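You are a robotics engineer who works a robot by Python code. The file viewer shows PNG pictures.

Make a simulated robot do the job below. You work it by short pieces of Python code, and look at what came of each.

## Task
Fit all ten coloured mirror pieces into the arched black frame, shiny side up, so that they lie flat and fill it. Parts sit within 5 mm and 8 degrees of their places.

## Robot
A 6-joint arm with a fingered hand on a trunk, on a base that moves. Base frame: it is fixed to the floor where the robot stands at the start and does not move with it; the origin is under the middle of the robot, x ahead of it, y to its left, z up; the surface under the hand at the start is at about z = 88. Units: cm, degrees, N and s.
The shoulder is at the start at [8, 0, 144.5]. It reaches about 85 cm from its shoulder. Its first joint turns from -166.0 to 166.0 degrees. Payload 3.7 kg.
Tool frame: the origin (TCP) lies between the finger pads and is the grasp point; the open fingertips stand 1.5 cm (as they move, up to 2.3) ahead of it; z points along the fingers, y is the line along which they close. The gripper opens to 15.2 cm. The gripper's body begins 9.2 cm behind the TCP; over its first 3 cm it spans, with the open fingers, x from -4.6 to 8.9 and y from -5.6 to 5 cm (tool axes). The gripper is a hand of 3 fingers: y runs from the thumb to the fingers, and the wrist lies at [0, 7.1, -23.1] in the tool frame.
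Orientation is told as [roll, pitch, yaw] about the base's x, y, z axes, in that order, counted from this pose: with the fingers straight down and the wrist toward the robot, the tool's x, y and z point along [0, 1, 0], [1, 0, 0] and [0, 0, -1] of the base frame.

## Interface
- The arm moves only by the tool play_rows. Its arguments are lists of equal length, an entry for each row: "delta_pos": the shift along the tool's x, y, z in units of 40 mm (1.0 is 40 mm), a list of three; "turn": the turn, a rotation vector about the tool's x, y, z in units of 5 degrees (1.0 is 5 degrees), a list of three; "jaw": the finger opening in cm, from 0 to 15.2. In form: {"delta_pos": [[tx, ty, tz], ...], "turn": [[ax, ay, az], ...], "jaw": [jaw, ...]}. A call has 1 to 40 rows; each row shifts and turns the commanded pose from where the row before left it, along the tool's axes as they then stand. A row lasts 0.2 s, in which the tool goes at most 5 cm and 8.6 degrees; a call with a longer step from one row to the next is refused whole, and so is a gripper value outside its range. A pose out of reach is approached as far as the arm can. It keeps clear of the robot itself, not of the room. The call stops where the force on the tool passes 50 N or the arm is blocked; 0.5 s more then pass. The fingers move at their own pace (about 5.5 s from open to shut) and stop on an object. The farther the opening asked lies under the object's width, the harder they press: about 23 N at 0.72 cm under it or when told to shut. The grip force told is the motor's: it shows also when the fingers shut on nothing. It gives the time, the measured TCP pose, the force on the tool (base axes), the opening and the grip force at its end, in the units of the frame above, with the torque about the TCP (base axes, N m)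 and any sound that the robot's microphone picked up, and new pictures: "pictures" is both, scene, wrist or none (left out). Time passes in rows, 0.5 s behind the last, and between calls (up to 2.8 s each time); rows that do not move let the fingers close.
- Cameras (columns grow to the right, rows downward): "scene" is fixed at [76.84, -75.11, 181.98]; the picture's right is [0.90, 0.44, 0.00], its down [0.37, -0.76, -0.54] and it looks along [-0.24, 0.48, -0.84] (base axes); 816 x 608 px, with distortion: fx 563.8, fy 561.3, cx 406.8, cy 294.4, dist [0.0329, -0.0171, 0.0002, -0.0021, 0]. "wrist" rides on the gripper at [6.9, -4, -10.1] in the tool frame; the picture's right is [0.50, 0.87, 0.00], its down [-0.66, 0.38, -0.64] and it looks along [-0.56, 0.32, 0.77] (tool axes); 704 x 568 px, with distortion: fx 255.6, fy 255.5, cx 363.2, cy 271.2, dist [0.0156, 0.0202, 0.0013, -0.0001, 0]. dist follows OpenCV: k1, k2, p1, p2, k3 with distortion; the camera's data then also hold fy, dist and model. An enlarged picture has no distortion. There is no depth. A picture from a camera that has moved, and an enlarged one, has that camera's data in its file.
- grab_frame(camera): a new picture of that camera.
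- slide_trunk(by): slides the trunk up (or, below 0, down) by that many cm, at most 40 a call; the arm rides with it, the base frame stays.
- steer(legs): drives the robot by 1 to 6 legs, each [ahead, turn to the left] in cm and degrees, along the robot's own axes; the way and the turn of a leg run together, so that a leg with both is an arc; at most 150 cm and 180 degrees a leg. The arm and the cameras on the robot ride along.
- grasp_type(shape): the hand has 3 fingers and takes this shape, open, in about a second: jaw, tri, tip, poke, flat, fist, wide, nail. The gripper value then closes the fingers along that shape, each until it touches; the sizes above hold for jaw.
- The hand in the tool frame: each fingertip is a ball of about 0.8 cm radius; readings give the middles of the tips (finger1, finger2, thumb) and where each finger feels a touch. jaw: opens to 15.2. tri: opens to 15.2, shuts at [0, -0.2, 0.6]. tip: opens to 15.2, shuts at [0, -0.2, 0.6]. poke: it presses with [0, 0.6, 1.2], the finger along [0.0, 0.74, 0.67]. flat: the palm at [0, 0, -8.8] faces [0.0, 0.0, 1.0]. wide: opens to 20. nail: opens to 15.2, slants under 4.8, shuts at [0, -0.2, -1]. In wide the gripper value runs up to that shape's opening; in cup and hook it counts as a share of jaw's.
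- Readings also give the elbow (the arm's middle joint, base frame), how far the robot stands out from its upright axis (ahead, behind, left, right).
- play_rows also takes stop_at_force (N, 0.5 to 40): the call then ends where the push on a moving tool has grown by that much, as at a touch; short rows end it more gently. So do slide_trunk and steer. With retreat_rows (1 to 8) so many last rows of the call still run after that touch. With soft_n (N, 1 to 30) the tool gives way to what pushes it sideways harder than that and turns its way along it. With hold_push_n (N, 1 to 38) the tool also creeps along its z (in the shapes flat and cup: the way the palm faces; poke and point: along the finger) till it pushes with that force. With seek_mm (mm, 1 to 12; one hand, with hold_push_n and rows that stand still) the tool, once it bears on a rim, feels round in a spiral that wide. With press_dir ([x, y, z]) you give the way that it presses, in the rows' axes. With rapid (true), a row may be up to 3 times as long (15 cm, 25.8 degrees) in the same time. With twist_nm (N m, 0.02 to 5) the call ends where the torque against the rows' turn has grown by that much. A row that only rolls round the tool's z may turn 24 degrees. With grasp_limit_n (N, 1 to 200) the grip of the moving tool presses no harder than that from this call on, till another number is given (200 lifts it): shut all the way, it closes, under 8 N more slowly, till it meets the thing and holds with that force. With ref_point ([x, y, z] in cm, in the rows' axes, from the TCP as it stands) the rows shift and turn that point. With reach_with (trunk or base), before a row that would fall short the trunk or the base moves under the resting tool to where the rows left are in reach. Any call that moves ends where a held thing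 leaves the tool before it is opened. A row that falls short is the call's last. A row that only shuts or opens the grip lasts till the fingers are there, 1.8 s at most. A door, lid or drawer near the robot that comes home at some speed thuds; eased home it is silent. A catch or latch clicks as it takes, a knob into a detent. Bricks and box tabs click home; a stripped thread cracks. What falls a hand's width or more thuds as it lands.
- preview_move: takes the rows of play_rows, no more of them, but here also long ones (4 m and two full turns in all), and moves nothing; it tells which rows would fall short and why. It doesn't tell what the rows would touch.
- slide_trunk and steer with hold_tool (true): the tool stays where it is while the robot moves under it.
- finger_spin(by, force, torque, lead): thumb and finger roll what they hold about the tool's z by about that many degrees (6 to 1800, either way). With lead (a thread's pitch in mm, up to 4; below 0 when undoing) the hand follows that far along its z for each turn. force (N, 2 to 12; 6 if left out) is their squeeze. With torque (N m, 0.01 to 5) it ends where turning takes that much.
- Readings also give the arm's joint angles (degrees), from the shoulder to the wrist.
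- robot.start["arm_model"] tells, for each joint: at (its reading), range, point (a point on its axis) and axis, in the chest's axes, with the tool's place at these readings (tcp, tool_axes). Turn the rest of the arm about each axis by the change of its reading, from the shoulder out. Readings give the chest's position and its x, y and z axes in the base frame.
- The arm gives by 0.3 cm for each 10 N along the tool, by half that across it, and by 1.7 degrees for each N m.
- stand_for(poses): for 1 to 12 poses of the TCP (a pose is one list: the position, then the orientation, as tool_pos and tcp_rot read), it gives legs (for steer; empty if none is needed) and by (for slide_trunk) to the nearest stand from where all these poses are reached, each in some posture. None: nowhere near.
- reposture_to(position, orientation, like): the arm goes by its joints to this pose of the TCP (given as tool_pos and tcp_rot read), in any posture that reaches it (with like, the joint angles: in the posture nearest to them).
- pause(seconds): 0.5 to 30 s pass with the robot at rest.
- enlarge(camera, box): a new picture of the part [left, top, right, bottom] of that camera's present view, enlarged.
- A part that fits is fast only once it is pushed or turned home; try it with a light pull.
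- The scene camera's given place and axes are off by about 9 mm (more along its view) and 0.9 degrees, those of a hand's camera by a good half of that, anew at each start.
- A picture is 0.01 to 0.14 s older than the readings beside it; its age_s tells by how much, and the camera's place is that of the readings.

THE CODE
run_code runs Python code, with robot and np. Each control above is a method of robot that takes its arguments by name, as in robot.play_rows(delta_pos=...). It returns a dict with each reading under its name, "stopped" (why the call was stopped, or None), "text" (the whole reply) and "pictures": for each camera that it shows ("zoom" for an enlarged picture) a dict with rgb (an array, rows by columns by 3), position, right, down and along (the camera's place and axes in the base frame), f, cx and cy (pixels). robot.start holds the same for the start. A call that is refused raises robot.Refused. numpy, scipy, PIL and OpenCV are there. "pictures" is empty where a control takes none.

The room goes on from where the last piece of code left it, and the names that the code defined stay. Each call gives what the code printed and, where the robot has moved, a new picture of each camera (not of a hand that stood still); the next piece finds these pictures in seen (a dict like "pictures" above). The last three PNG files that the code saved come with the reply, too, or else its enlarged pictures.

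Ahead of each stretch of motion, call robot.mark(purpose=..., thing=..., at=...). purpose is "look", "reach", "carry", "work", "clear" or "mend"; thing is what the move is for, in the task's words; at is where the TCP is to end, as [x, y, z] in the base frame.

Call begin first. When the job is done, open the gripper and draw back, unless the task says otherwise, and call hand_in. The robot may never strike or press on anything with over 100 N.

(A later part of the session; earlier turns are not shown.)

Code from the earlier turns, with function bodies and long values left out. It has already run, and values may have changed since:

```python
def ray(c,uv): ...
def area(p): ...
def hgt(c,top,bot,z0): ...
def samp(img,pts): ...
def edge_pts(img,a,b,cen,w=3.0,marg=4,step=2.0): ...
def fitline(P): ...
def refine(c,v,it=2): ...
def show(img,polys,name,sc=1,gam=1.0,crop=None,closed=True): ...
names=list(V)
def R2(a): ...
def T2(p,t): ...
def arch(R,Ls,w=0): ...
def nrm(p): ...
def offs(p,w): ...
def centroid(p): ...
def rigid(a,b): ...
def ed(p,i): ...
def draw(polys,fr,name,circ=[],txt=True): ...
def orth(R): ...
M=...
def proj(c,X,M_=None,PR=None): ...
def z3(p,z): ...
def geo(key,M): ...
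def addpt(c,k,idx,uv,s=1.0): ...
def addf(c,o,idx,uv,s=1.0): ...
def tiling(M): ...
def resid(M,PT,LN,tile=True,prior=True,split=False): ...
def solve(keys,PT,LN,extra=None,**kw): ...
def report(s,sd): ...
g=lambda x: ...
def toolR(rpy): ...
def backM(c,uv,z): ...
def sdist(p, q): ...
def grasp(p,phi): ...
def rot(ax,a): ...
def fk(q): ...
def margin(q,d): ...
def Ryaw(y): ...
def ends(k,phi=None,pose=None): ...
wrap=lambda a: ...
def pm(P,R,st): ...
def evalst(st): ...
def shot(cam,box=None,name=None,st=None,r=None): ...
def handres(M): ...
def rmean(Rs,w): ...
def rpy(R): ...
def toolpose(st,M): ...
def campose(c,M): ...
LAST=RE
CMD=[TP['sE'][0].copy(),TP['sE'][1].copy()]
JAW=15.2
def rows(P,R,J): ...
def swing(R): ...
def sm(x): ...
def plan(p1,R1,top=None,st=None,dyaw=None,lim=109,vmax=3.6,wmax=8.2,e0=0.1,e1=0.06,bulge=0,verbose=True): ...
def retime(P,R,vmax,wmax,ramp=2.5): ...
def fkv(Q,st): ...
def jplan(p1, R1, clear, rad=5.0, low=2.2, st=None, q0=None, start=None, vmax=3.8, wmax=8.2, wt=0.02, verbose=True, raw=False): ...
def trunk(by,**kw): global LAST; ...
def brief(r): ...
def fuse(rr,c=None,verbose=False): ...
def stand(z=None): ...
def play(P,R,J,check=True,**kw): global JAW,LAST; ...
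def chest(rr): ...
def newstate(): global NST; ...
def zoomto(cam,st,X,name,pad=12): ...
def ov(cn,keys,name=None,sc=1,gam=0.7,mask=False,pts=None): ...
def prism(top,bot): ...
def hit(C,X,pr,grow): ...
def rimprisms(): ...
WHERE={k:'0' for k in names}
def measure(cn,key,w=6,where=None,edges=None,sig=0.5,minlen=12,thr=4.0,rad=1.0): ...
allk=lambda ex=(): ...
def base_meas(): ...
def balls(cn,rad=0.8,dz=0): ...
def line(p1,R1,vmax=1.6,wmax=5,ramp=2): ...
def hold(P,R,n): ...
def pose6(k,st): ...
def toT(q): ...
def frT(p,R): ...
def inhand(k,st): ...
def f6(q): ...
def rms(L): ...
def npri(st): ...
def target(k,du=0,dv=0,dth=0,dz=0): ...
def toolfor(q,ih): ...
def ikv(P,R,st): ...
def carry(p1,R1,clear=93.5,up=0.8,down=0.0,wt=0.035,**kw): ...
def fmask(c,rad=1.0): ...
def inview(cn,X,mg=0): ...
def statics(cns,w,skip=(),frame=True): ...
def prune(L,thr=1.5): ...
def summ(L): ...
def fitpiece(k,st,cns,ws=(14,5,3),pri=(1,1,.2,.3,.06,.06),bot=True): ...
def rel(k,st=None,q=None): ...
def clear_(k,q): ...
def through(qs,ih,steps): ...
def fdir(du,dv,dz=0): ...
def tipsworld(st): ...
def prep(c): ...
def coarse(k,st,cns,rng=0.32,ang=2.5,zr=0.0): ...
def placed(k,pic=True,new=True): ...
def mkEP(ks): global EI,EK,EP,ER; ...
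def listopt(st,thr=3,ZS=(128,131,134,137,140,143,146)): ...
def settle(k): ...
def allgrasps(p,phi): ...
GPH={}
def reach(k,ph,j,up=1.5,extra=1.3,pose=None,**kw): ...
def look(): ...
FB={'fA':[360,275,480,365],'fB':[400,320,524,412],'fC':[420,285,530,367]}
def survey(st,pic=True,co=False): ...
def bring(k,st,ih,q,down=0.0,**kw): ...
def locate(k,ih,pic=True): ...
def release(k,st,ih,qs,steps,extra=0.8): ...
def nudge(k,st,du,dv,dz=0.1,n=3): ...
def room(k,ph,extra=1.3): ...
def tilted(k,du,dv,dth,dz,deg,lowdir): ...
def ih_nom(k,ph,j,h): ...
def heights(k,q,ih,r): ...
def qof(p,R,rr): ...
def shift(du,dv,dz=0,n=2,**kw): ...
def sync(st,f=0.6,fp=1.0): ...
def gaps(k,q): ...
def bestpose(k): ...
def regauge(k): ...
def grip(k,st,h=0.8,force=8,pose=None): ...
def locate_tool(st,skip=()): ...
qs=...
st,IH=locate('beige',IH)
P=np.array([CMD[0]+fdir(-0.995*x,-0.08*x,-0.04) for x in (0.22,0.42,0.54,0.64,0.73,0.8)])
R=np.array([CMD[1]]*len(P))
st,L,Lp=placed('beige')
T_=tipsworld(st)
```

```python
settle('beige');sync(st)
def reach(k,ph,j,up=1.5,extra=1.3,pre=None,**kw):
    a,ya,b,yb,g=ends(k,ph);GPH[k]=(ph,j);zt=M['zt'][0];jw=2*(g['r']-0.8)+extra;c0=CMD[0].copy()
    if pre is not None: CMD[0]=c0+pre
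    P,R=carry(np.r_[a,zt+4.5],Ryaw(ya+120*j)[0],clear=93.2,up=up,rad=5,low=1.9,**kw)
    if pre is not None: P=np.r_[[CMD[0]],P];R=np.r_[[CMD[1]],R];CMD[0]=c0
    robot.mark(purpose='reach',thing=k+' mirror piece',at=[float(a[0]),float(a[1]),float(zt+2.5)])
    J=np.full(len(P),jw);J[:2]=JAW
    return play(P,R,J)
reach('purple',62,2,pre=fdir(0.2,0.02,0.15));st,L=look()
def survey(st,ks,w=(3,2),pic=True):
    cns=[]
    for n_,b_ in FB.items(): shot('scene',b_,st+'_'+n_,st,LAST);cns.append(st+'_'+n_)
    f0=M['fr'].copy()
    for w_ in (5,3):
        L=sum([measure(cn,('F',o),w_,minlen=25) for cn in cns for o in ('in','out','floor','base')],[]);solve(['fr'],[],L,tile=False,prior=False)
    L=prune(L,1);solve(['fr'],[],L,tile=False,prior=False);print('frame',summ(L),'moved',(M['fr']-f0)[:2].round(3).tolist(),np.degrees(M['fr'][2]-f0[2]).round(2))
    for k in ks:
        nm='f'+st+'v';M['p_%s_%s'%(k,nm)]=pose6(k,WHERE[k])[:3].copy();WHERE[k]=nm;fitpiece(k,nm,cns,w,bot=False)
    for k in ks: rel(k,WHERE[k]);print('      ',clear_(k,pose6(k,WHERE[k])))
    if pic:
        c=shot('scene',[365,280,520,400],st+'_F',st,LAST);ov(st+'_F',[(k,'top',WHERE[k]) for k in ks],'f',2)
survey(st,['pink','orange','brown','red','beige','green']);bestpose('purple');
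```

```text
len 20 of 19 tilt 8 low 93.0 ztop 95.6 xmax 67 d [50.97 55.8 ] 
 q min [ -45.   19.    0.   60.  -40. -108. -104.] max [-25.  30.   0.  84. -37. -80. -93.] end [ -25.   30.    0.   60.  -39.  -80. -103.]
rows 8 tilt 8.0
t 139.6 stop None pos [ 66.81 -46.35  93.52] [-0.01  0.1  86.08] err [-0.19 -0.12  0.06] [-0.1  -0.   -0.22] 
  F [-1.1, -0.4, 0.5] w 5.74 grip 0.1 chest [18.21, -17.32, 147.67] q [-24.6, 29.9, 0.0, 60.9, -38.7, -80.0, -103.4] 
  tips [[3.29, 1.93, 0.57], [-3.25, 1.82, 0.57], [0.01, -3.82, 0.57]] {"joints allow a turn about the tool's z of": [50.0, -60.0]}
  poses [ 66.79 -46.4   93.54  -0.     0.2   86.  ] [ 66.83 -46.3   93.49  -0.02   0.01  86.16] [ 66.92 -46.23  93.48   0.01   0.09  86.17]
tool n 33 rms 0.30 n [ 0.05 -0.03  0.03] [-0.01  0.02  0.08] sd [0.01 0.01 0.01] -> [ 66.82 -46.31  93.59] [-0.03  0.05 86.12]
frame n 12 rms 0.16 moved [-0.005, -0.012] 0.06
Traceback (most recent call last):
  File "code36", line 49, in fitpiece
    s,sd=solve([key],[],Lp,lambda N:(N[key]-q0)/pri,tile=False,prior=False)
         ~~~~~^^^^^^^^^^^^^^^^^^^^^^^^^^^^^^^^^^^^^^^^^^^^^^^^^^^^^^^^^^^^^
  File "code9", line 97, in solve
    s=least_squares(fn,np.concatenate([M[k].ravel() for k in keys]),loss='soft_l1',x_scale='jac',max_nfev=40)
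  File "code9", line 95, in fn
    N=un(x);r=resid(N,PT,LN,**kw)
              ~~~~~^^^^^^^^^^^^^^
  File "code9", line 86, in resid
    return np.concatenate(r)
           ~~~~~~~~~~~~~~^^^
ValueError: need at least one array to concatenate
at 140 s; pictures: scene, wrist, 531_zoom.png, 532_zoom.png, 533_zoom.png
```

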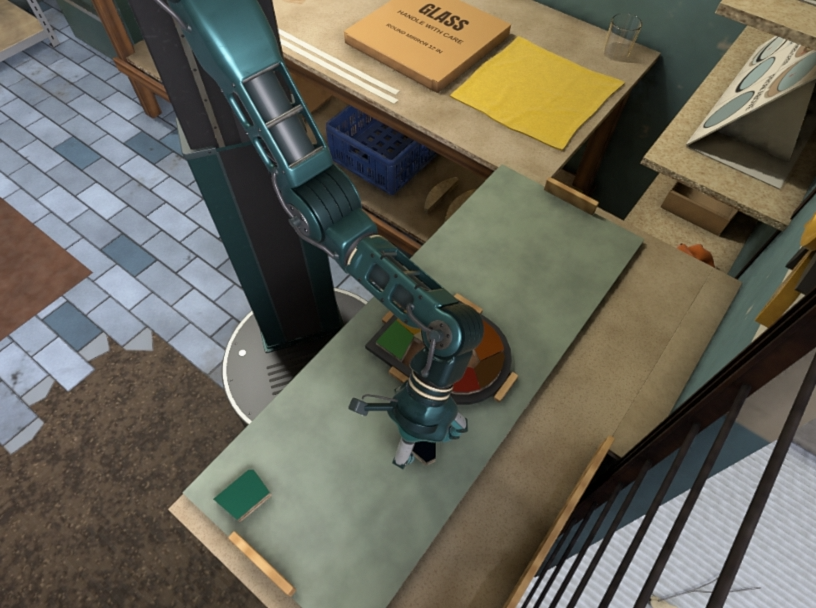

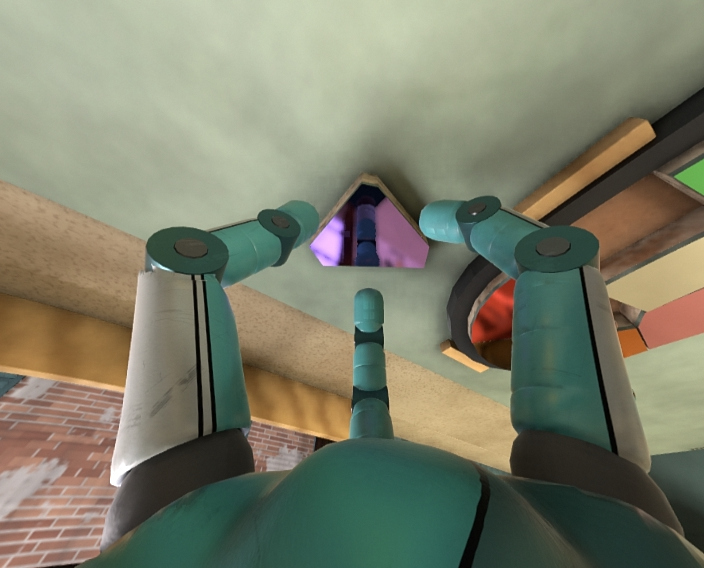

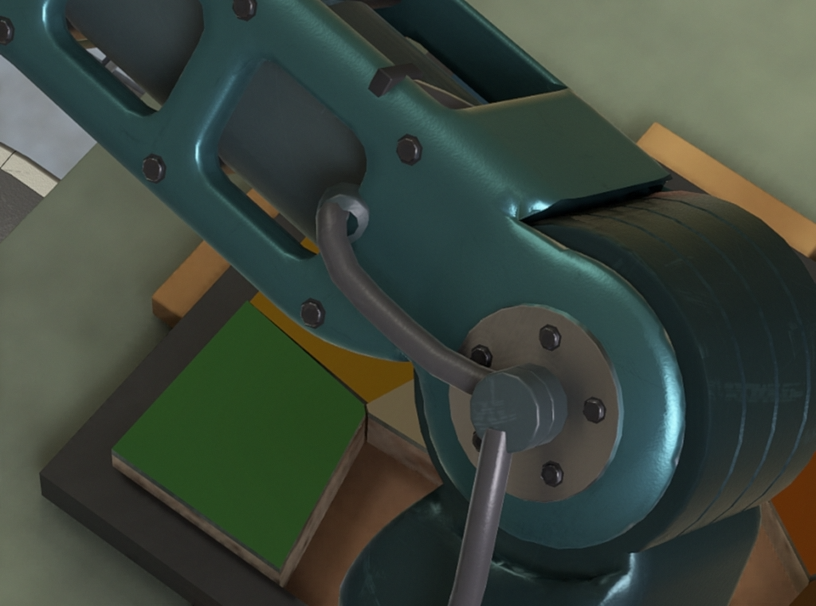

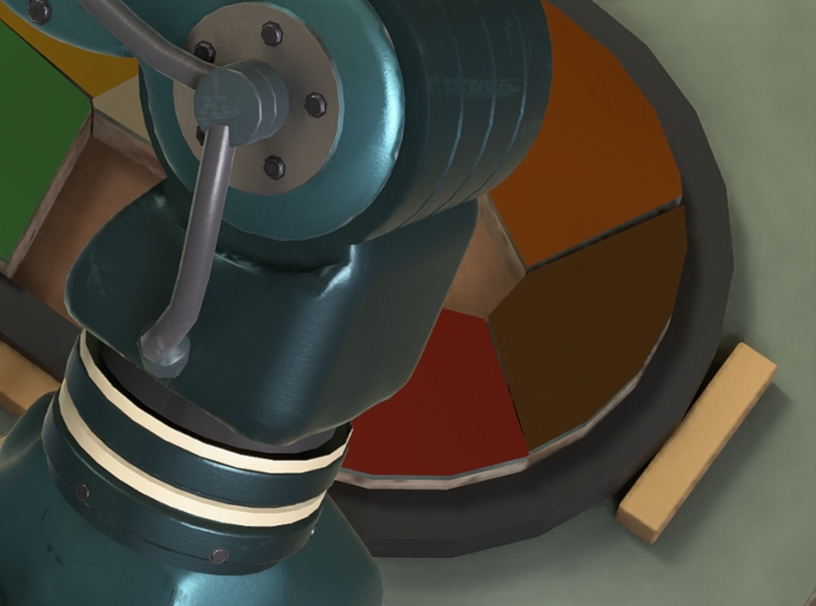

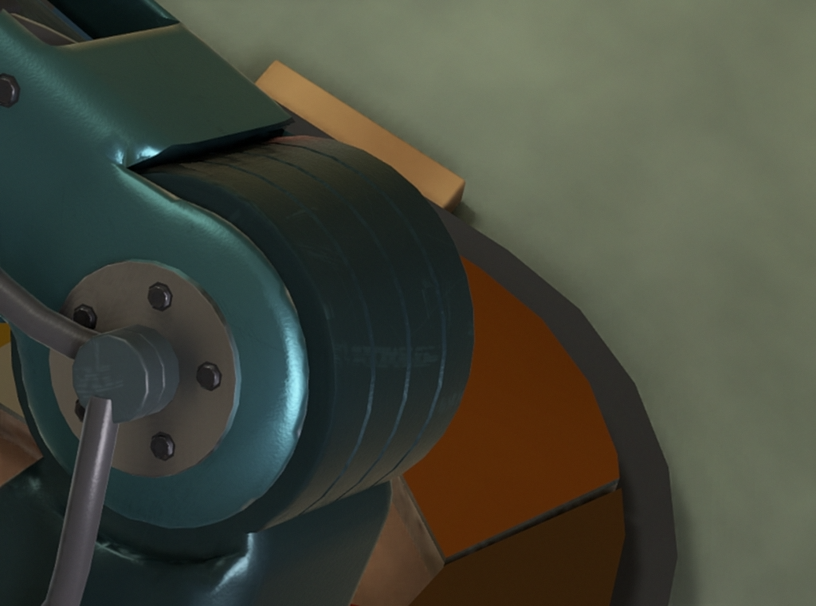

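```python
M['fr']=M['fr']-[-0.005,-0.012,np.radians(0.06)];rel('pink',WHERE['pink'])
st,IH=grip('purple',st,0.88);x_=bestpose('purple')
```

```text
pink vs place: du -0.063 dv 0.044 dth -0.62 dz 0.000 tilt 0.00 0.00
t 142.0 stop None pos [ 67.05 -46.26  91.51] [ 0.02 -0.02 86.14] err [ 0.05 -0.03 -0.03] [ 0.02  0.02 -0.16] 
  F [-0.6, 0.4, 1.5] w 4.16 grip 8.6 chest [18.22, -17.36, 147.67] q [-24.7, 31.2, 0.0, 54.2, -39.4, -75.9, -99.9] 
  tips [[2.63, 1.54, 0.62], [-2.45, 1.55, 0.59], [-0.01, -2.91, 0.59]] {'mean force': [-0.07, -0.08, 0.02], 'touch': [[2.07, 1.31, 0.57], [-1.96, 1.23, 0.63], [-0.1, -2.29, 0.63]], "joints allow a turn about the tool's z of": [30.0, -60.0]}
  poses [ 67.06 -46.23  91.53   0.     0.    86.1 ] [ 67.05 -46.28  91.5    0.03  -0.04  86.18] [ 67.25 -46.18  91.49   0.1   -0.04  86.12]
tool n 13 rms 0.25 n [0.   0.02 0.04] [-0.05 -0.04  0.04] sd [0.03 0.03 0.04] -> [ 67.03 -46.28  91.54] [ 0.05 -0.02 86.18]
purple n 14 rms 0.16 xy 65.870 -46.927 z 88.999 yaw 0.10 tilt -0.09 -0.31 sd [0.008, 0.006, 0.001, 0.013, 0.002, 0.003]
in hand [ 1.11 -0.72  2.55]
purple best [-0.022, 0.014, 0.095] {'pink': 0.128, 'red': 0.167, 'beige': 0.12, 'brown': 0.117, 'orange': 0.142}
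at 142 s; pictures: scene, wrist, a.png
```

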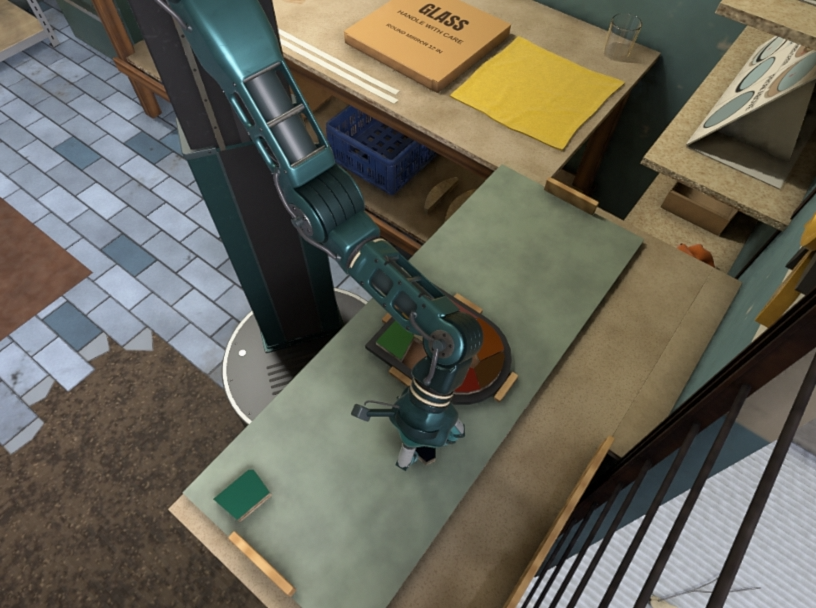

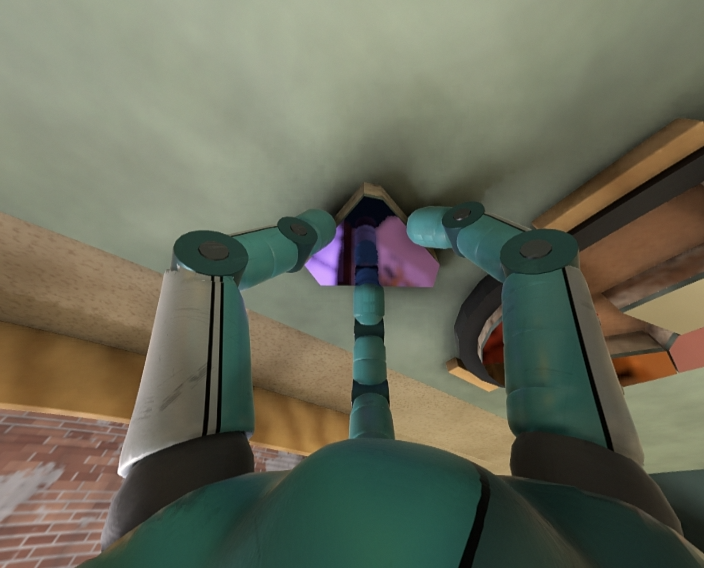

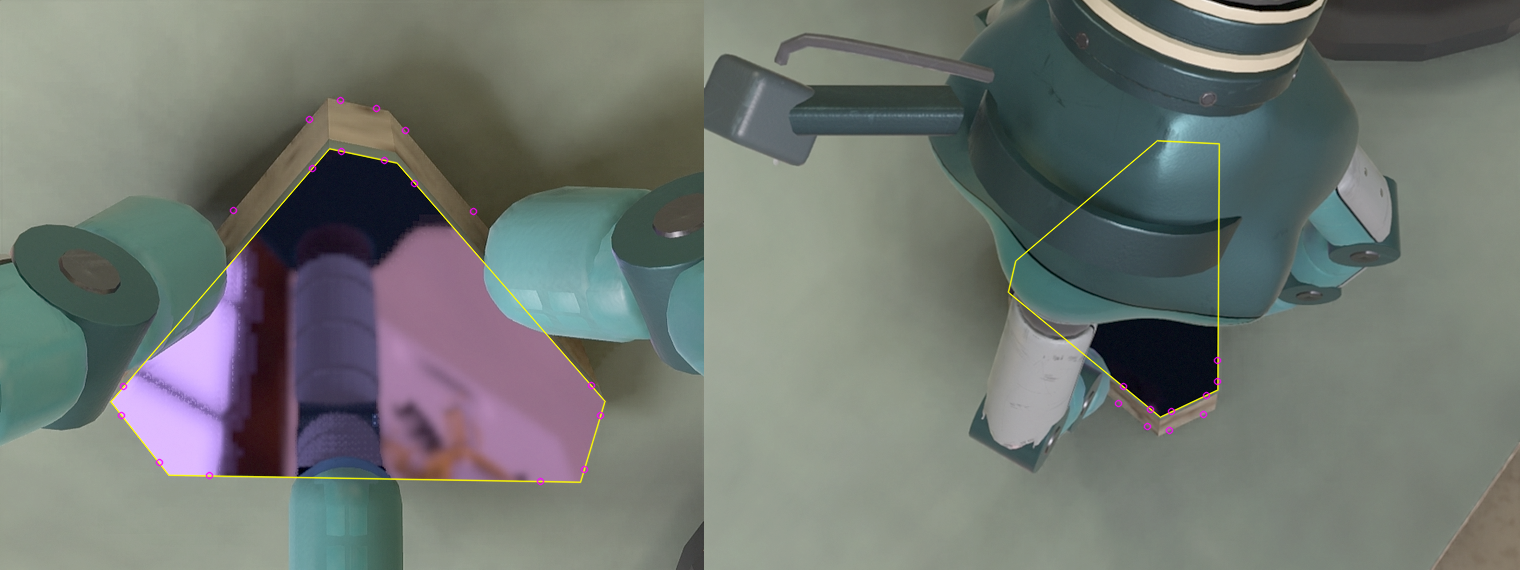

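```python
r=bring('purple',st,IH,target('purple',*x_,2.3),down=0.4)
st,IH=locate('purple',IH)
ov(st+'_p',[(k,'top',WHERE[k]) for k in ('beige','red','pink','orange','brown')],'b',1);
```

```text
len 20 of 17 tilt 0 low 92.9 ztop 96.2 xmax 67 d [56.48 50.12] 
 q min [ -46.   18.    0.   57.  -39.  -88. -113.] max [ -25.   31.    0.   84.  -37.  -78. -101.] end [ -46.   18.    0.   83.  -38.  -87. -112.]
rows 8 tilt 0.0
t 144.2 stop None pos [ 66.46 -28.87  94.18] [  0.12   0.03 110.38] err [-0.09  0.11 -0.12] [-0.03 -0.27  0.37] 
  F [-0.6, 0.2, -0.1] w 4.16 grip 7.4 chest [18.22, -17.36, 147.67] q [-46.3, 17.8, 0.0, 82.2, -37.6, -85.8, -111.2] 
  tips [[2.63, 1.54, 0.62], [-2.45, 1.55, 0.59], [-0.01, -2.91, 0.59]] {'touch': [[2.11, 1.3, 0.63], [-2.0, 1.17, 0.58], [-0.11, -2.34, 0.63]], "joints allow a turn about the tool's z of": [60.0, -50.0]}
  poses [ 66.41 -28.87  94.22   0.1    0.   110.4 ] [ 66.51 -28.87  94.14   0.15   0.06 110.37] [ 66.54 -28.76  94.18   0.23   0.12 110.47]
tool n 57 rms 0.40 n [-0.11  0.06 -0.08] [ 0.03 -0.04  0.03] sd [0. 0. 0.] -> [ 66.5  -28.89  94.21] [  0.24   0.12 110.32]
purple n 16 rms 0.67 xy 65.708 -29.959 z 91.659 yaw 24.22 tilt -0.05 -0.34 sd [0.006, 0.009, 0.001, 0.013, 0.003, 0.002]
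  purple vs place: du -0.064 dv 0.091 dth 0.39 dz 2.195 tilt -0.05 -0.34
   {'pink': 0.034, 'red': 0.266, 'beige': 0.1, 'brown': 0.167, 'orange': 0.094}
  slip [-0.01  0.01  0.02] [ 0.03 -0.17 -0.02]
at 144 s; pictures: scene, wrist, a.png, b.png
```

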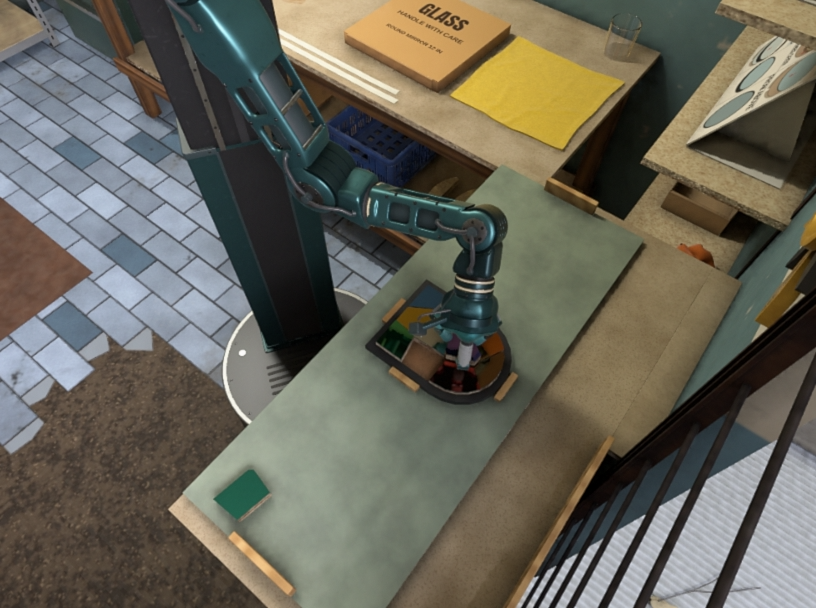

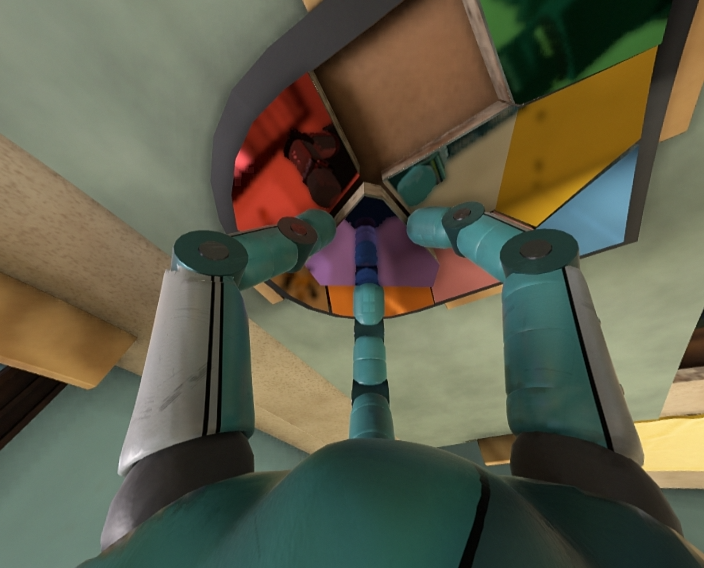

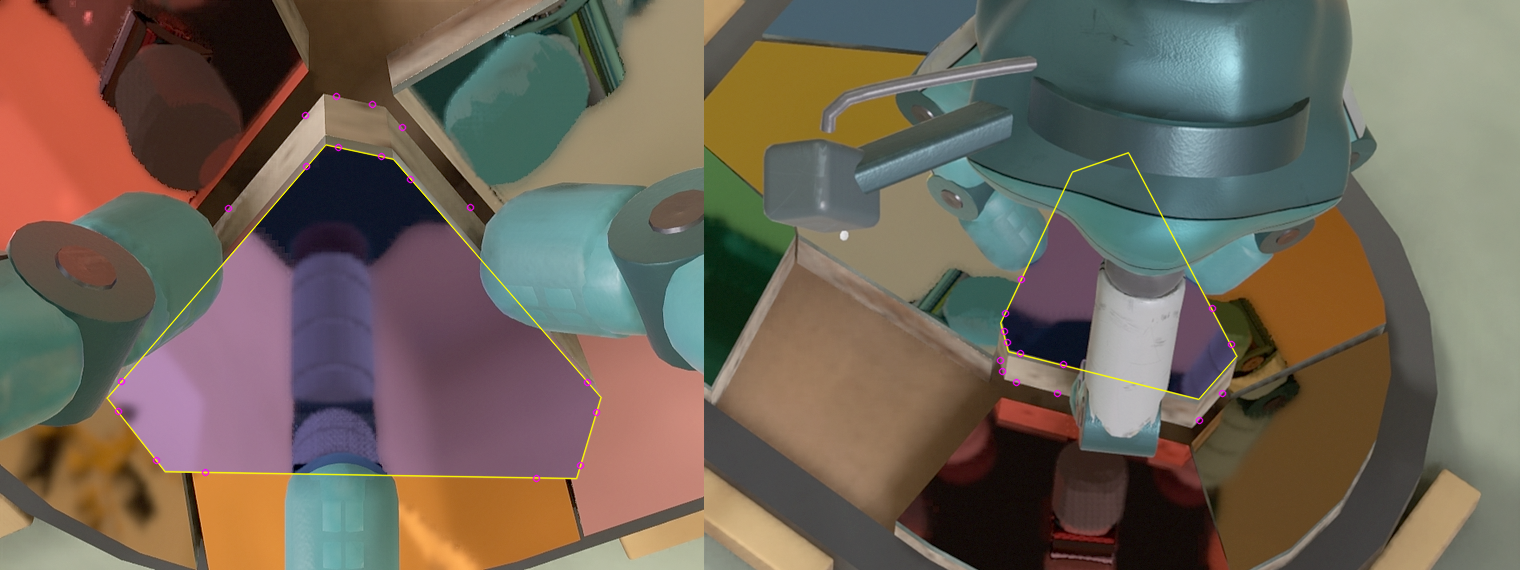

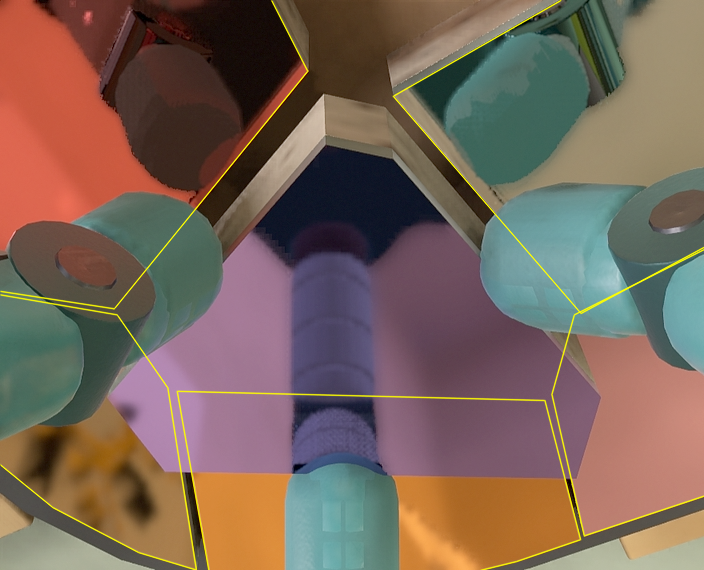

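```python
sync(st,0.6,0.75)
P,R=through([target('purple',-.02,0.0,0.05,1.9),target('purple',-.02,0.0,0.05,1.5),target('purple',0.02,0.05,0.05,1.08)],IH,[2,3,3])
r=play(P,R,0,stop_at_force=2.0)
st,IH=locate('purple',IH);heights('purple',pose6('purple',st),IH,2.95)
if pose6('purple',st)[3]-target('purple')[3]<1.3:
    r=release('purple',st,IH,[],[],0.9);st,L,Lp=placed('purple');bestpose('teal')
```

```text
t 146.1 stop None pos [ 66.66 -28.89  93.  ] [  0.54   0.09 109.91] err [ 0.06  0.07 -0.1 ] [-0.13 -0.04 -0.08] 
  F [0.1, 0.0, -1.2] w 4.16 grip 7.5 chest [18.22, -17.35, 147.67] q [-46.4, 18.4, 0.0, 78.8, -38.1, -84.2, -109.3] 
  tips [[2.63, 1.54, 0.62], [-2.45, 1.55, 0.59], [-0.01, -2.91, 0.59]] {'touch': [[2.15, 1.33, 0.62], [-1.99, 1.19, 0.62], [-0.08, -2.35, 0.57]], "joints allow a turn about the tool's z of": [70.0, -50.0]}
  poses [ 66.66 -28.87  92.98   0.5    0.   109.9 ] [ 66.66 -28.91  93.02   0.59   0.18 109.91] [ 66.69 -28.74  93.04   0.71   0.09 109.99]
tool n 52 rms 0.35 n [-0.12  0.06  0.01] [-0.04 -0.01  0.04] sd [0. 0. 0.] -> [ 66.62 -28.88  93.05] [  0.67   0.19 109.93]
purple n 14 rms 0.57 xy 65.796 -29.961 z 90.518 yaw 23.82 tilt -0.31 0.16 sd [0.007, 0.009, 0.001, 0.014, 0.002, 0.002]
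  purple vs place: du 0.023 dv 0.106 dth -0.02 dz 1.054 tilt -0.31 0.16
   {'pink': 0.125, 'red': 0.229, 'beige': 0.183, 'brown': 0.079, 'orange': 0.032}
  slip [ 0.01 -0.01 -0.01] [ 0.    0.12 -0.01]
  nails [1.78 1.72 1.77] under [1.7, 1.7, 1.7] bottom [1.06 1.07 1.05 1.04 1.03 1.04] q [ -46.   18.    0.   79.  -38.  -84. -109.] d 51.3 {'pink': 0.125, 'red': 0.229, 'beige': 0.183, 'brown': 0.079, 'orange': 0.032}
t 147.3 stop None pos [ 66.64 -28.89  93.01] [  0.58   0.07 109.88] err [ 0.02 -0.01 -0.04] [ 0.03 -0.03 -0.08] 
  F [0.7, -0.2, 0.2] w 4.94 grip 0.3 chest [18.22, -17.35, 147.67] q [-46.4, 18.4, 0.0, 78.8, -38.1, -84.3, -109.3] 
  tips [[2.88, 1.67, 0.59], [-2.86, 1.75, 0.72], [-0.03, -3.39, 0.66]] {'mean force': [-0.17, -0.13, -0.24], "joints allow a turn about the tool's z of": [70.0, -50.0]}
  poses [ 66.66 -28.87  93.     0.5    0.   109.9 ] [ 66.62 -28.91  93.01   0.66   0.15 109.85] [ 66.68 -28.74  93.06   0.72   0.09 109.98]
tool n 15 rms 0.24 n [-0.03  0.    0.01] [-0.04 -0.02  0.05] sd [0.01 0.01 0.01] -> [ 66.61 -28.89  93.07] [  0.62   0.11 109.9 ]
purple n 13 rms 0.53 xy 65.890 -30.006 z 89.459 yaw 23.96 tilt 0.31 -0.17 sd [0.009, 0.014, 0.002, 0.021, 0.004, 0.004]
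  purple vs place: du 0.124 dv 0.082 dth 0.12 dz -0.005 tilt 0.31 -0.17
{'pink': 0.216, 'red': 0.177, 'beige': 0.278, 'brown': -0.023, 'orange': 0.012}
teal best [-0.009, 0.036, 0.918] {'wall1': 0.082, 'wall2': 0.338, 'yellow': 0.313, 'purple': 0.151, 'red': 0.112, 'beige': 0.083, 'green': 0.137}
at 147 s; pictures: scene, wrist, a.png
```

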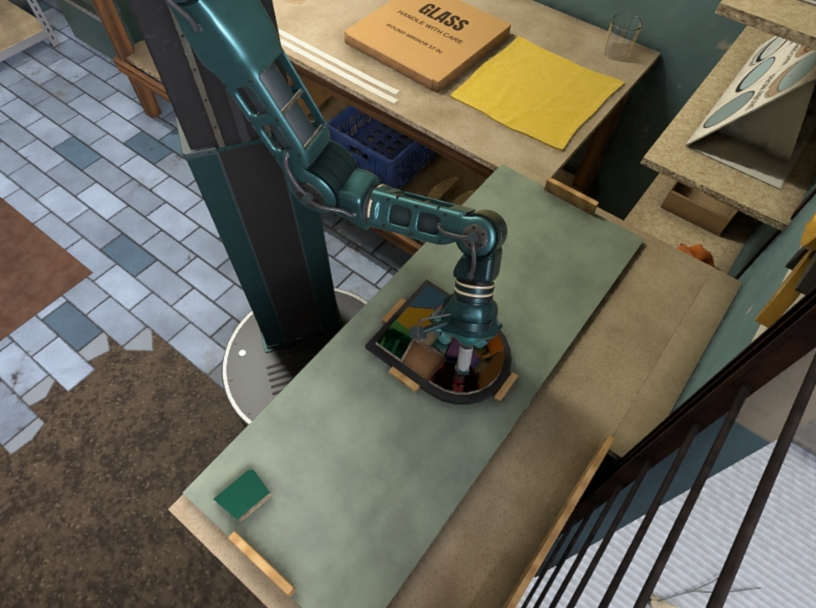

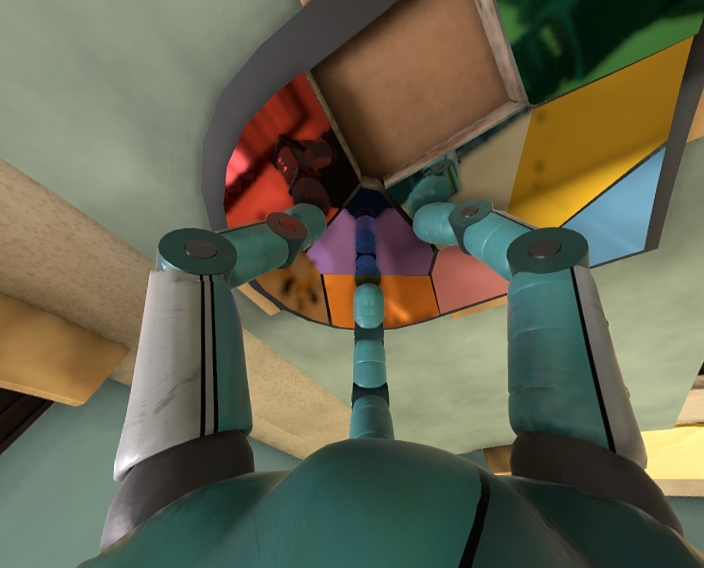

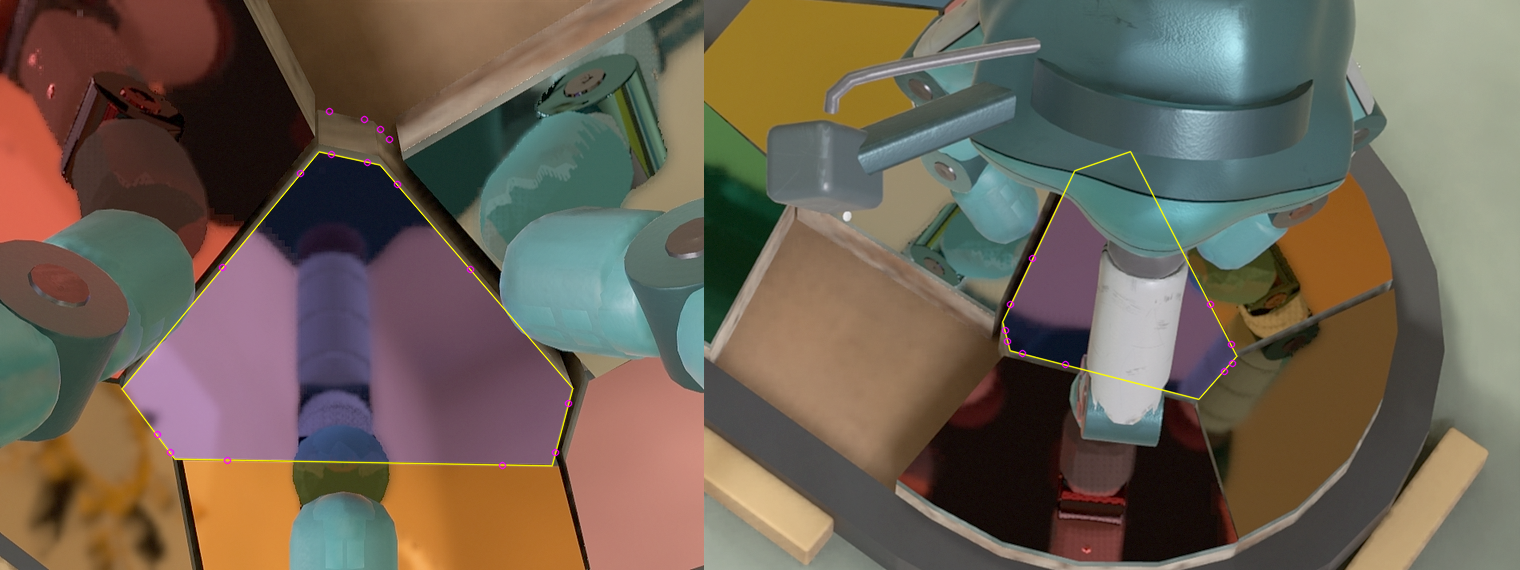

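```python
settle('purple'); sync(st); r=reach('teal',60,2); st,L=look()
print(st, LAST['stopped'])
```

```text
len 49 of 42 tilt 29 low 93.0 ztop 97.3 xmax 67 d [50.33 55.89] 
 q min [ -46.   18.    0.   60.  -38. -110. -111.] max [ 26.  33.   0.  82.  40. -84.  98.] end [ 26.  30.  -0.  60.  40. -84.  98.]
rows 37 tilt 29.0
t 155.2 stop None pos [ 46.07 -66.09  93.39] [  -0.32   -0.04 -171.63] err [ 0.03 -0.1  -0.07] [ 0.31  0.08 -0.05] 
  F [-0.2, 0.6, -0.1] w 7.13 grip 0.0 chest [18.21, -17.39, 147.67] q [26.0, 31.1, 0.0, 58.6, 39.5, -83.2, 98.1] 
  tips [[3.74, 2.23, 0.6], [-3.85, 2.15, 0.69], [0.04, -4.38, 0.79]] {"joints allow a turn about the tool's z of": [60.0, -40.0]}
  poses [  46.08  -65.98   93.37   -0.4     0.   -171.6 ] [  46.06  -66.19   93.41   -0.24   -0.07 -171.65] [  46.23  -65.93   93.41   -0.34   -0.1  -171.63]
tool n 26 rms 0.41 n [ 0.07 -0.06  0.04] [-0.   -0.02  0.02] sd [0.01 0.01 0.02] -> [ 46.09 -66.08  93.41] [  -0.39    0.02 -171.59]
s52 None
at 155 s; pictures: scene, wrist, 578_zoom.png, 579_zoom.png, 580_zoom.png
```

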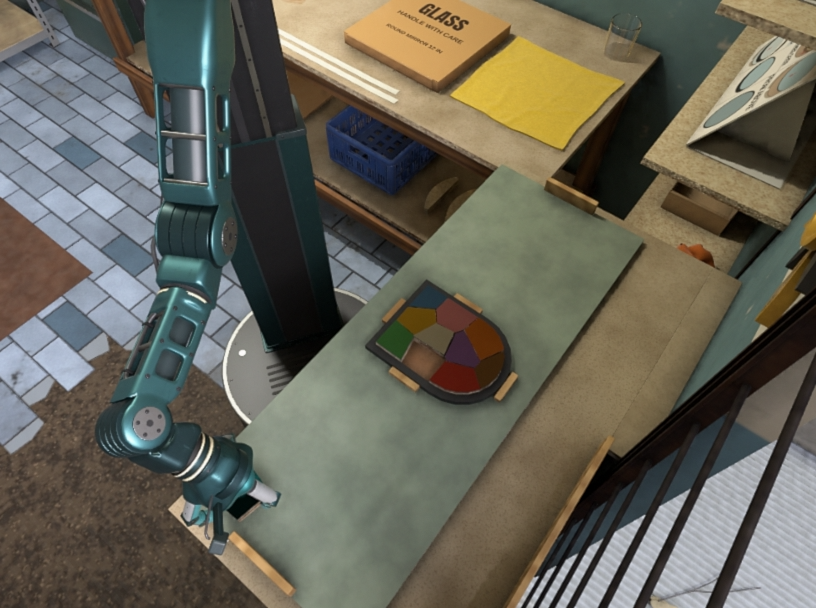

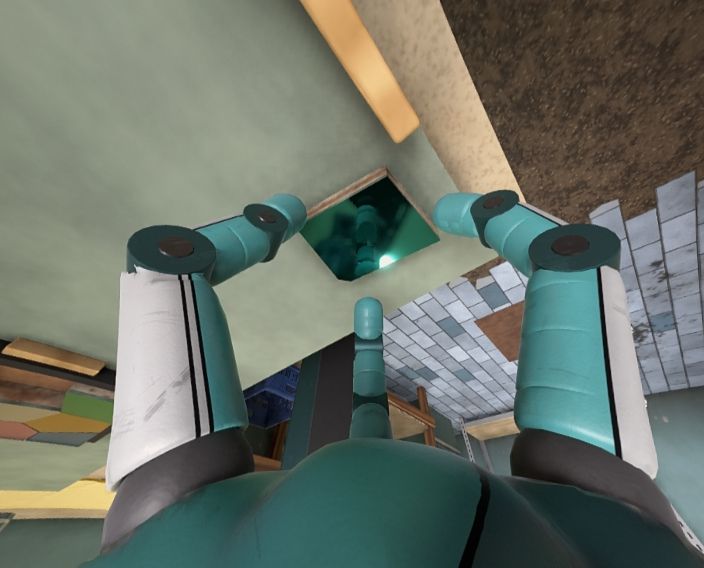

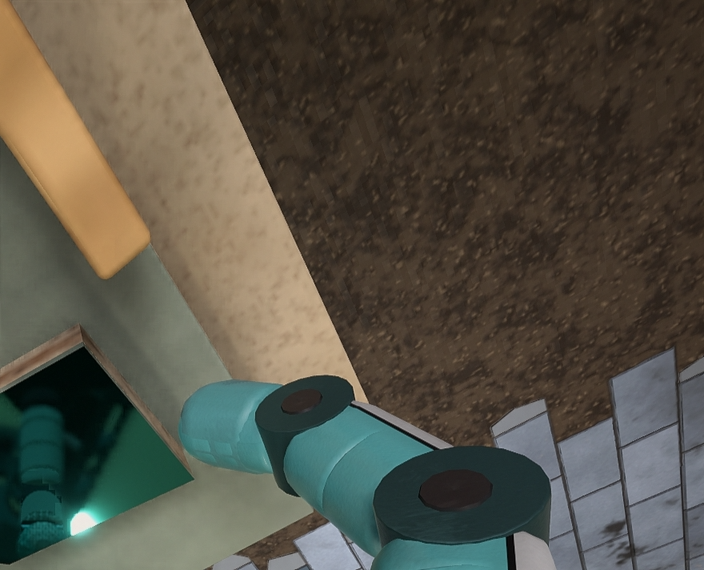

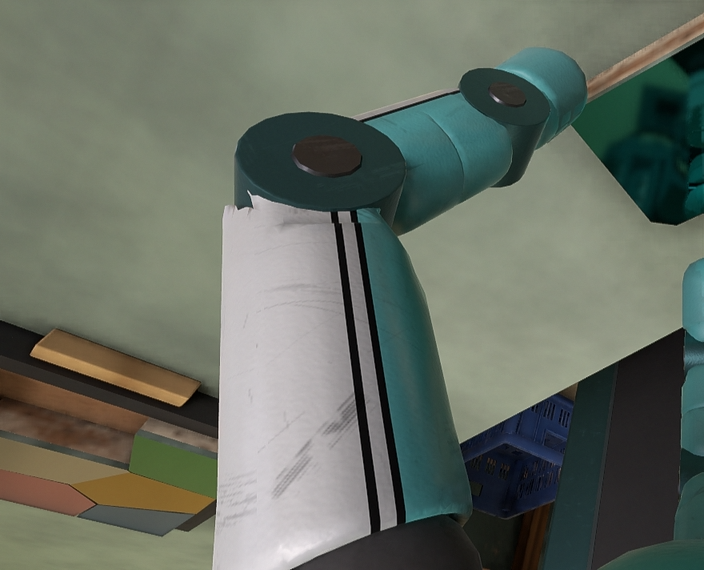

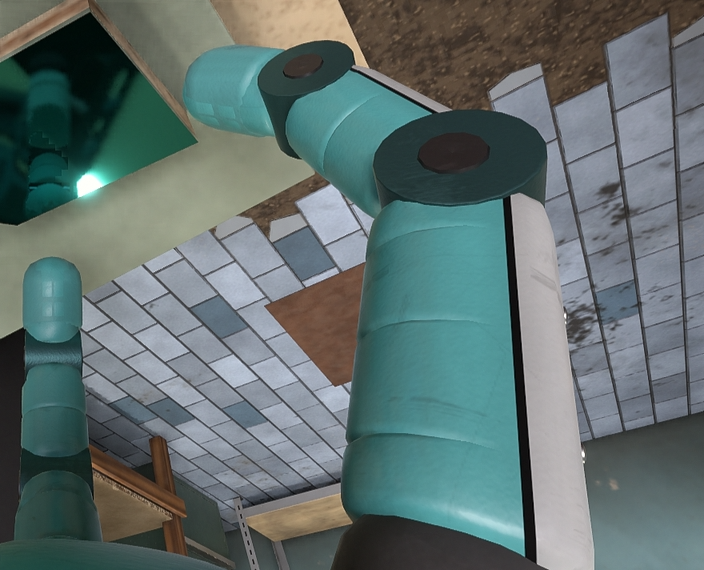

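```python
survey(st,[k for k in names if k!='teal'])
print(bestpose('teal'))
```

```text
frame n 20 rms 0.18 moved [-0.006, -0.003] 0.04
yellow n 10 rms 0.26 xy 54.766 -25.736 z 89.463 yaw -52.23 tilt 0.00 0.00 sd [0.005, 0.008, 0.002]
blue n 8 rms 1.20 xy 55.218 -19.976 z 89.463 yaw -86.62 tilt 0.00 0.00 sd [0.015, 0.026, 0.008]
pink n 15 rms 0.28 xy 60.830 -22.109 z 89.463 yaw -63.49 tilt 0.00 0.00 sd [0.004, 0.006, 0.002]
purple n 18 rms 0.68 xy 65.885 -30.041 z 89.463 yaw 24.13 tilt 0.00 0.00 sd [0.006, 0.006, 0.002]
red n 12 rms 0.16 xy 66.233 -34.708 z 89.463 yaw 22.36 tilt 0.00 0.00 sd [0.006, 0.005, 0.002]
beige n 12 rms 0.15 xy 59.721 -27.909 z 89.463 yaw -9.95 tilt 0.00 0.00 sd [0.005, 0.005, 0.002]
brown n 13 rms 0.33 xy 73.731 -29.642 z 89.463 yaw -180.42 tilt 0.00 0.00 sd [0.004, 0.01, 0.002]
orange n 15 rms 0.20 xy 69.434 -25.816 z 89.463 yaw 96.90 tilt 0.00 0.00 sd [0.004, 0.004, 0.002]
green n 6 rms 0.83 xy 54.520 -32.979 z 89.463 yaw 70.24 tilt 0.00 0.00 sd [0.007, 0.014, 0.003]
  yellow vs place: du -0.043 dv -0.109 dth 1.47 dz 0.000 tilt 0.00 0.00
       {'wall0': -0.005, 'blue': 0.088, 'pink': 0.098, 'beige': -0.006, 'green': -0.017}
  blue vs place: du -0.027 dv 0.027 dth 0.22 dz 0.000 tilt 0.00 0.00
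       {'wall0': 0.029, 'wall14': 0.016, 'yellow': 0.088, 'pink': 0.049}
  pink vs place: du -0.054 dv 0.041 dth -0.54 dz 0.000 tilt 0.00 0.00
       {'wall13': 0.264, 'wall14': 0.005, 'yellow': 0.098, 'blue': 0.049, 'purple': 0.225, 'beige': -0.013, 'orange': 0.092}
  purple vs place: du 0.130 dv 0.043 dth 0.26 dz 0.000 tilt 0.00 0.00
       {'pink': 0.225, 'red': 0.148, 'beige': 0.279, 'brown': 0.0, 'orange': 0.04}
  red vs place: du 0.051 dv -0.049 dth 0.25 dz 0.000 tilt 0.00 0.00
       {'wall1': 0.002, 'wall2': -0.0, 'wall3': -0.005, 'wall4': -0.003, 'wall5': 0.001, 'wall6': -0.022, 'purple': 0.148, 'brown': 0.042}
  beige vs place: du -0.126 dv 0.009 dth 1.43 dz 0.000 tilt 0.00 0.00
       {'yellow': -0.006, 'pink': -0.013, 'purple': 0.279, 'green': 0.062}
  brown vs place: du 0.055 dv -0.060 dth -0.80 dz 0.000 tilt 0.00 0.00
       {'wall5': 0.094, 'wall6': 0.021, 'wall7': 0.006, 'wall8': -0.003, 'wall9': -0.014, 'wall10': -0.004, 'wall11': 0.221, 'purple': 0.0, 'red': 0.042, 'orange': 0.181}
  orange vs place: du -0.012 dv 0.068 dth 0.17 dz 0.000 tilt 0.00 0.00
       {'wall9': 0.4, 'wall10': 0.025, 'wall11': 0.009, 'wall12': -0.001, 'wall13': -0.004, 'wall14': 0.001, 'pink': 0.092, 'purple': 0.04, 'brown': 0.181}
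  green vs place: du -0.057 dv -0.006 dth 0.14 dz 0.000 tilt 0.00 0.00
       {'wall0': -0.01, 'wall1': 0.047, 'yellow': -0.017, 'beige': 0.062}
teal best [-0.003, 0.023, 0.944] {'wall1': 0.07, 'wall2': 0.326, 'yellow': 0.377, 'purple': 0.14, 'red': 0.1, 'beige': 0.07, 'green': 0.137}
[-0.    0.02  0.94]
at 155 s; pictures: f.png
```

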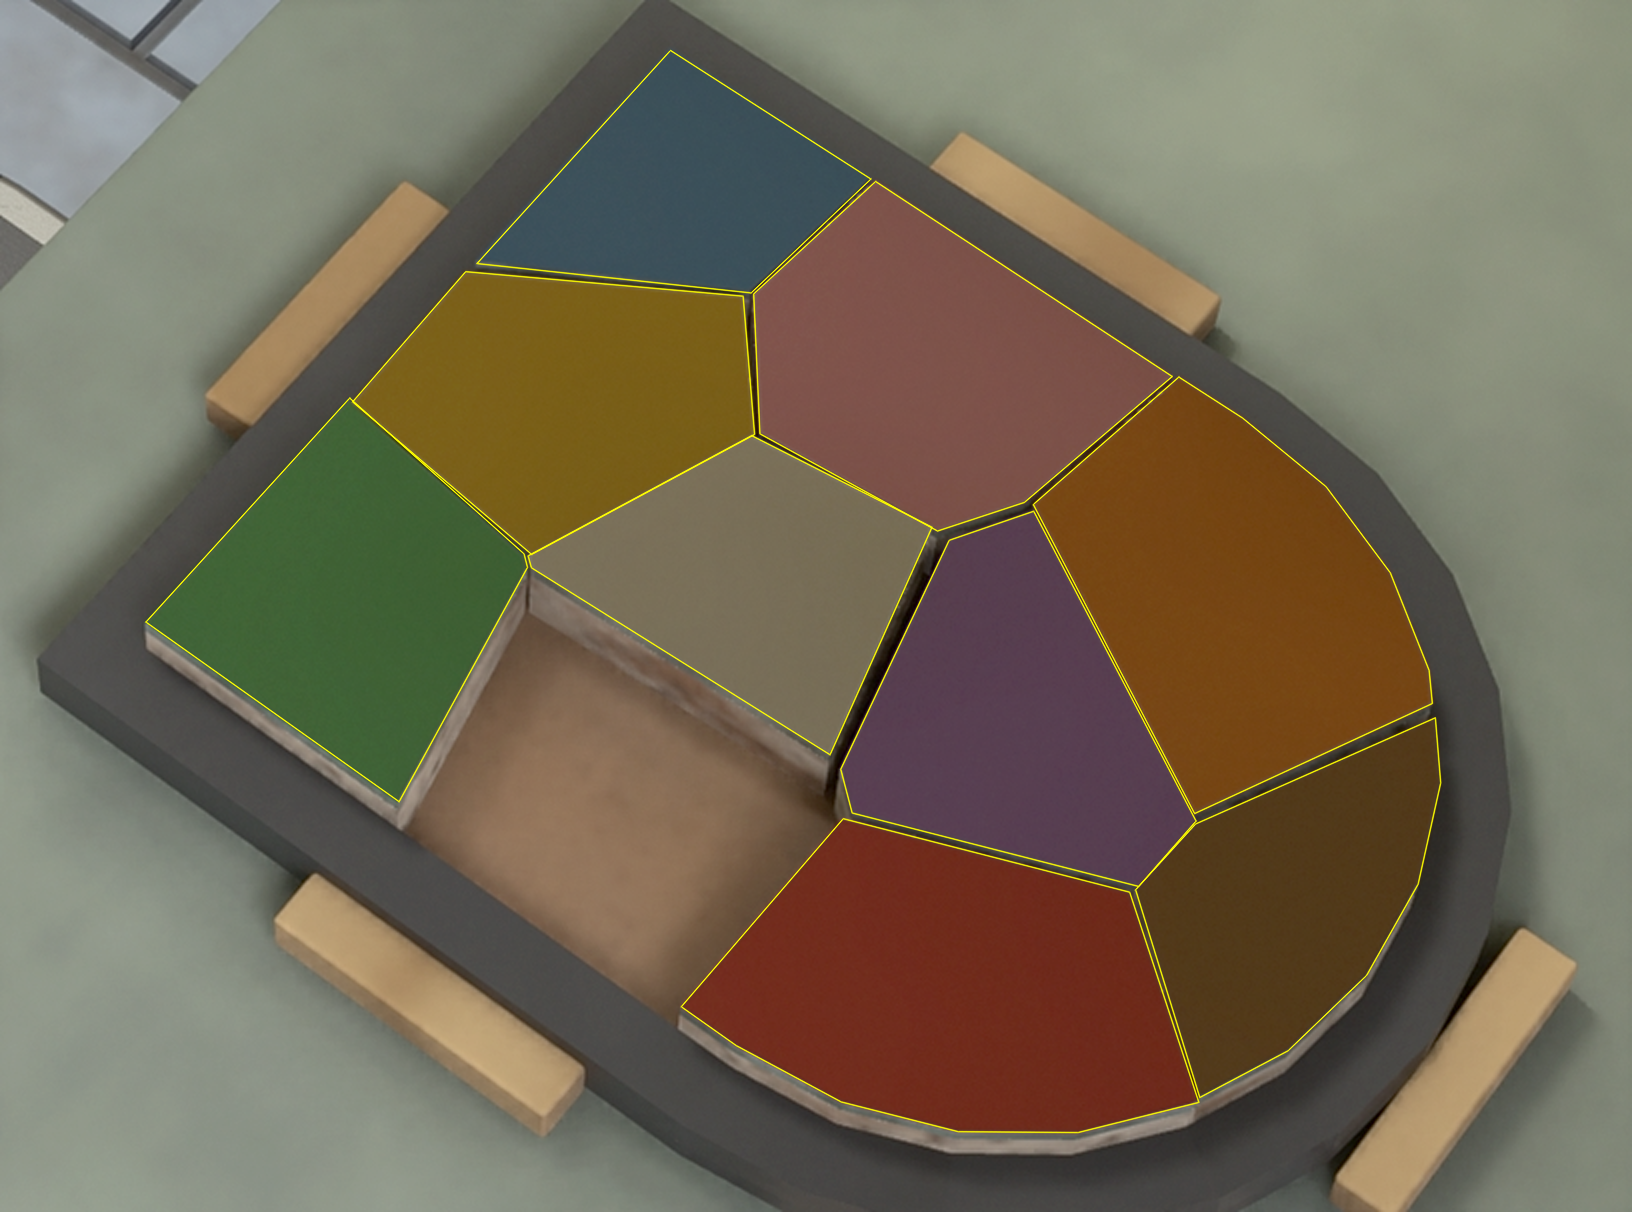

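```python
st,IH=grip('teal',st,0.85)
print(IH[0])
```

```text
t 157.7 stop None pos [ 45.99 -65.97  91.36] [   0.08   -0.01 -171.59] err [-0.06  0.01 -0.15] [-0.08 -0.   -0.01] 
  F [-0.1, -0.3, 0.7] w 5.64 grip 8.0 chest [18.21, -17.37, 147.67] q [26.0, 31.2, 0.0, 53.8, 40.0, -79.4, 94.8] 
  tips [[3.22, 1.85, 0.59], [-3.18, 1.88, 0.59], [0.03, -3.66, 0.6]] {'mean force': [0.13, -0.09, -0.07], 'touch': [[2.6, 1.69, 0.62], [-2.9, 1.33, 0.64], [-0.32, -3.15, 0.68]], "joints allow a turn about the tool's z of": [60.0, -30.0]}
  poses [  45.98  -65.96   91.39    0.1     0.   -171.6 ] [  45.99  -65.98   91.32    0.06   -0.01 -171.57] [  46.11  -65.82   91.34    0.08    0.02 -171.59]
tool n 8 rms 0.20 n [-0.   -0.04  0.02] [-0.    0.02  0.04] sd [0.05 0.08 0.05] -> [ 46.   -65.93  91.39] [   0.09    0.03 -171.56]
teal n 8 rms 0.19 xy 44.101 -67.300 z 89.044 yaw -0.19 tilt -0.23 0.18 sd [0.011, 0.014, 0.002, 0.02, 0.004, 0.003]
in hand [1.07 2.08 2.35]
[1.07 2.08 2.35]
at 158 s; pictures: scene, wrist, a.png
```

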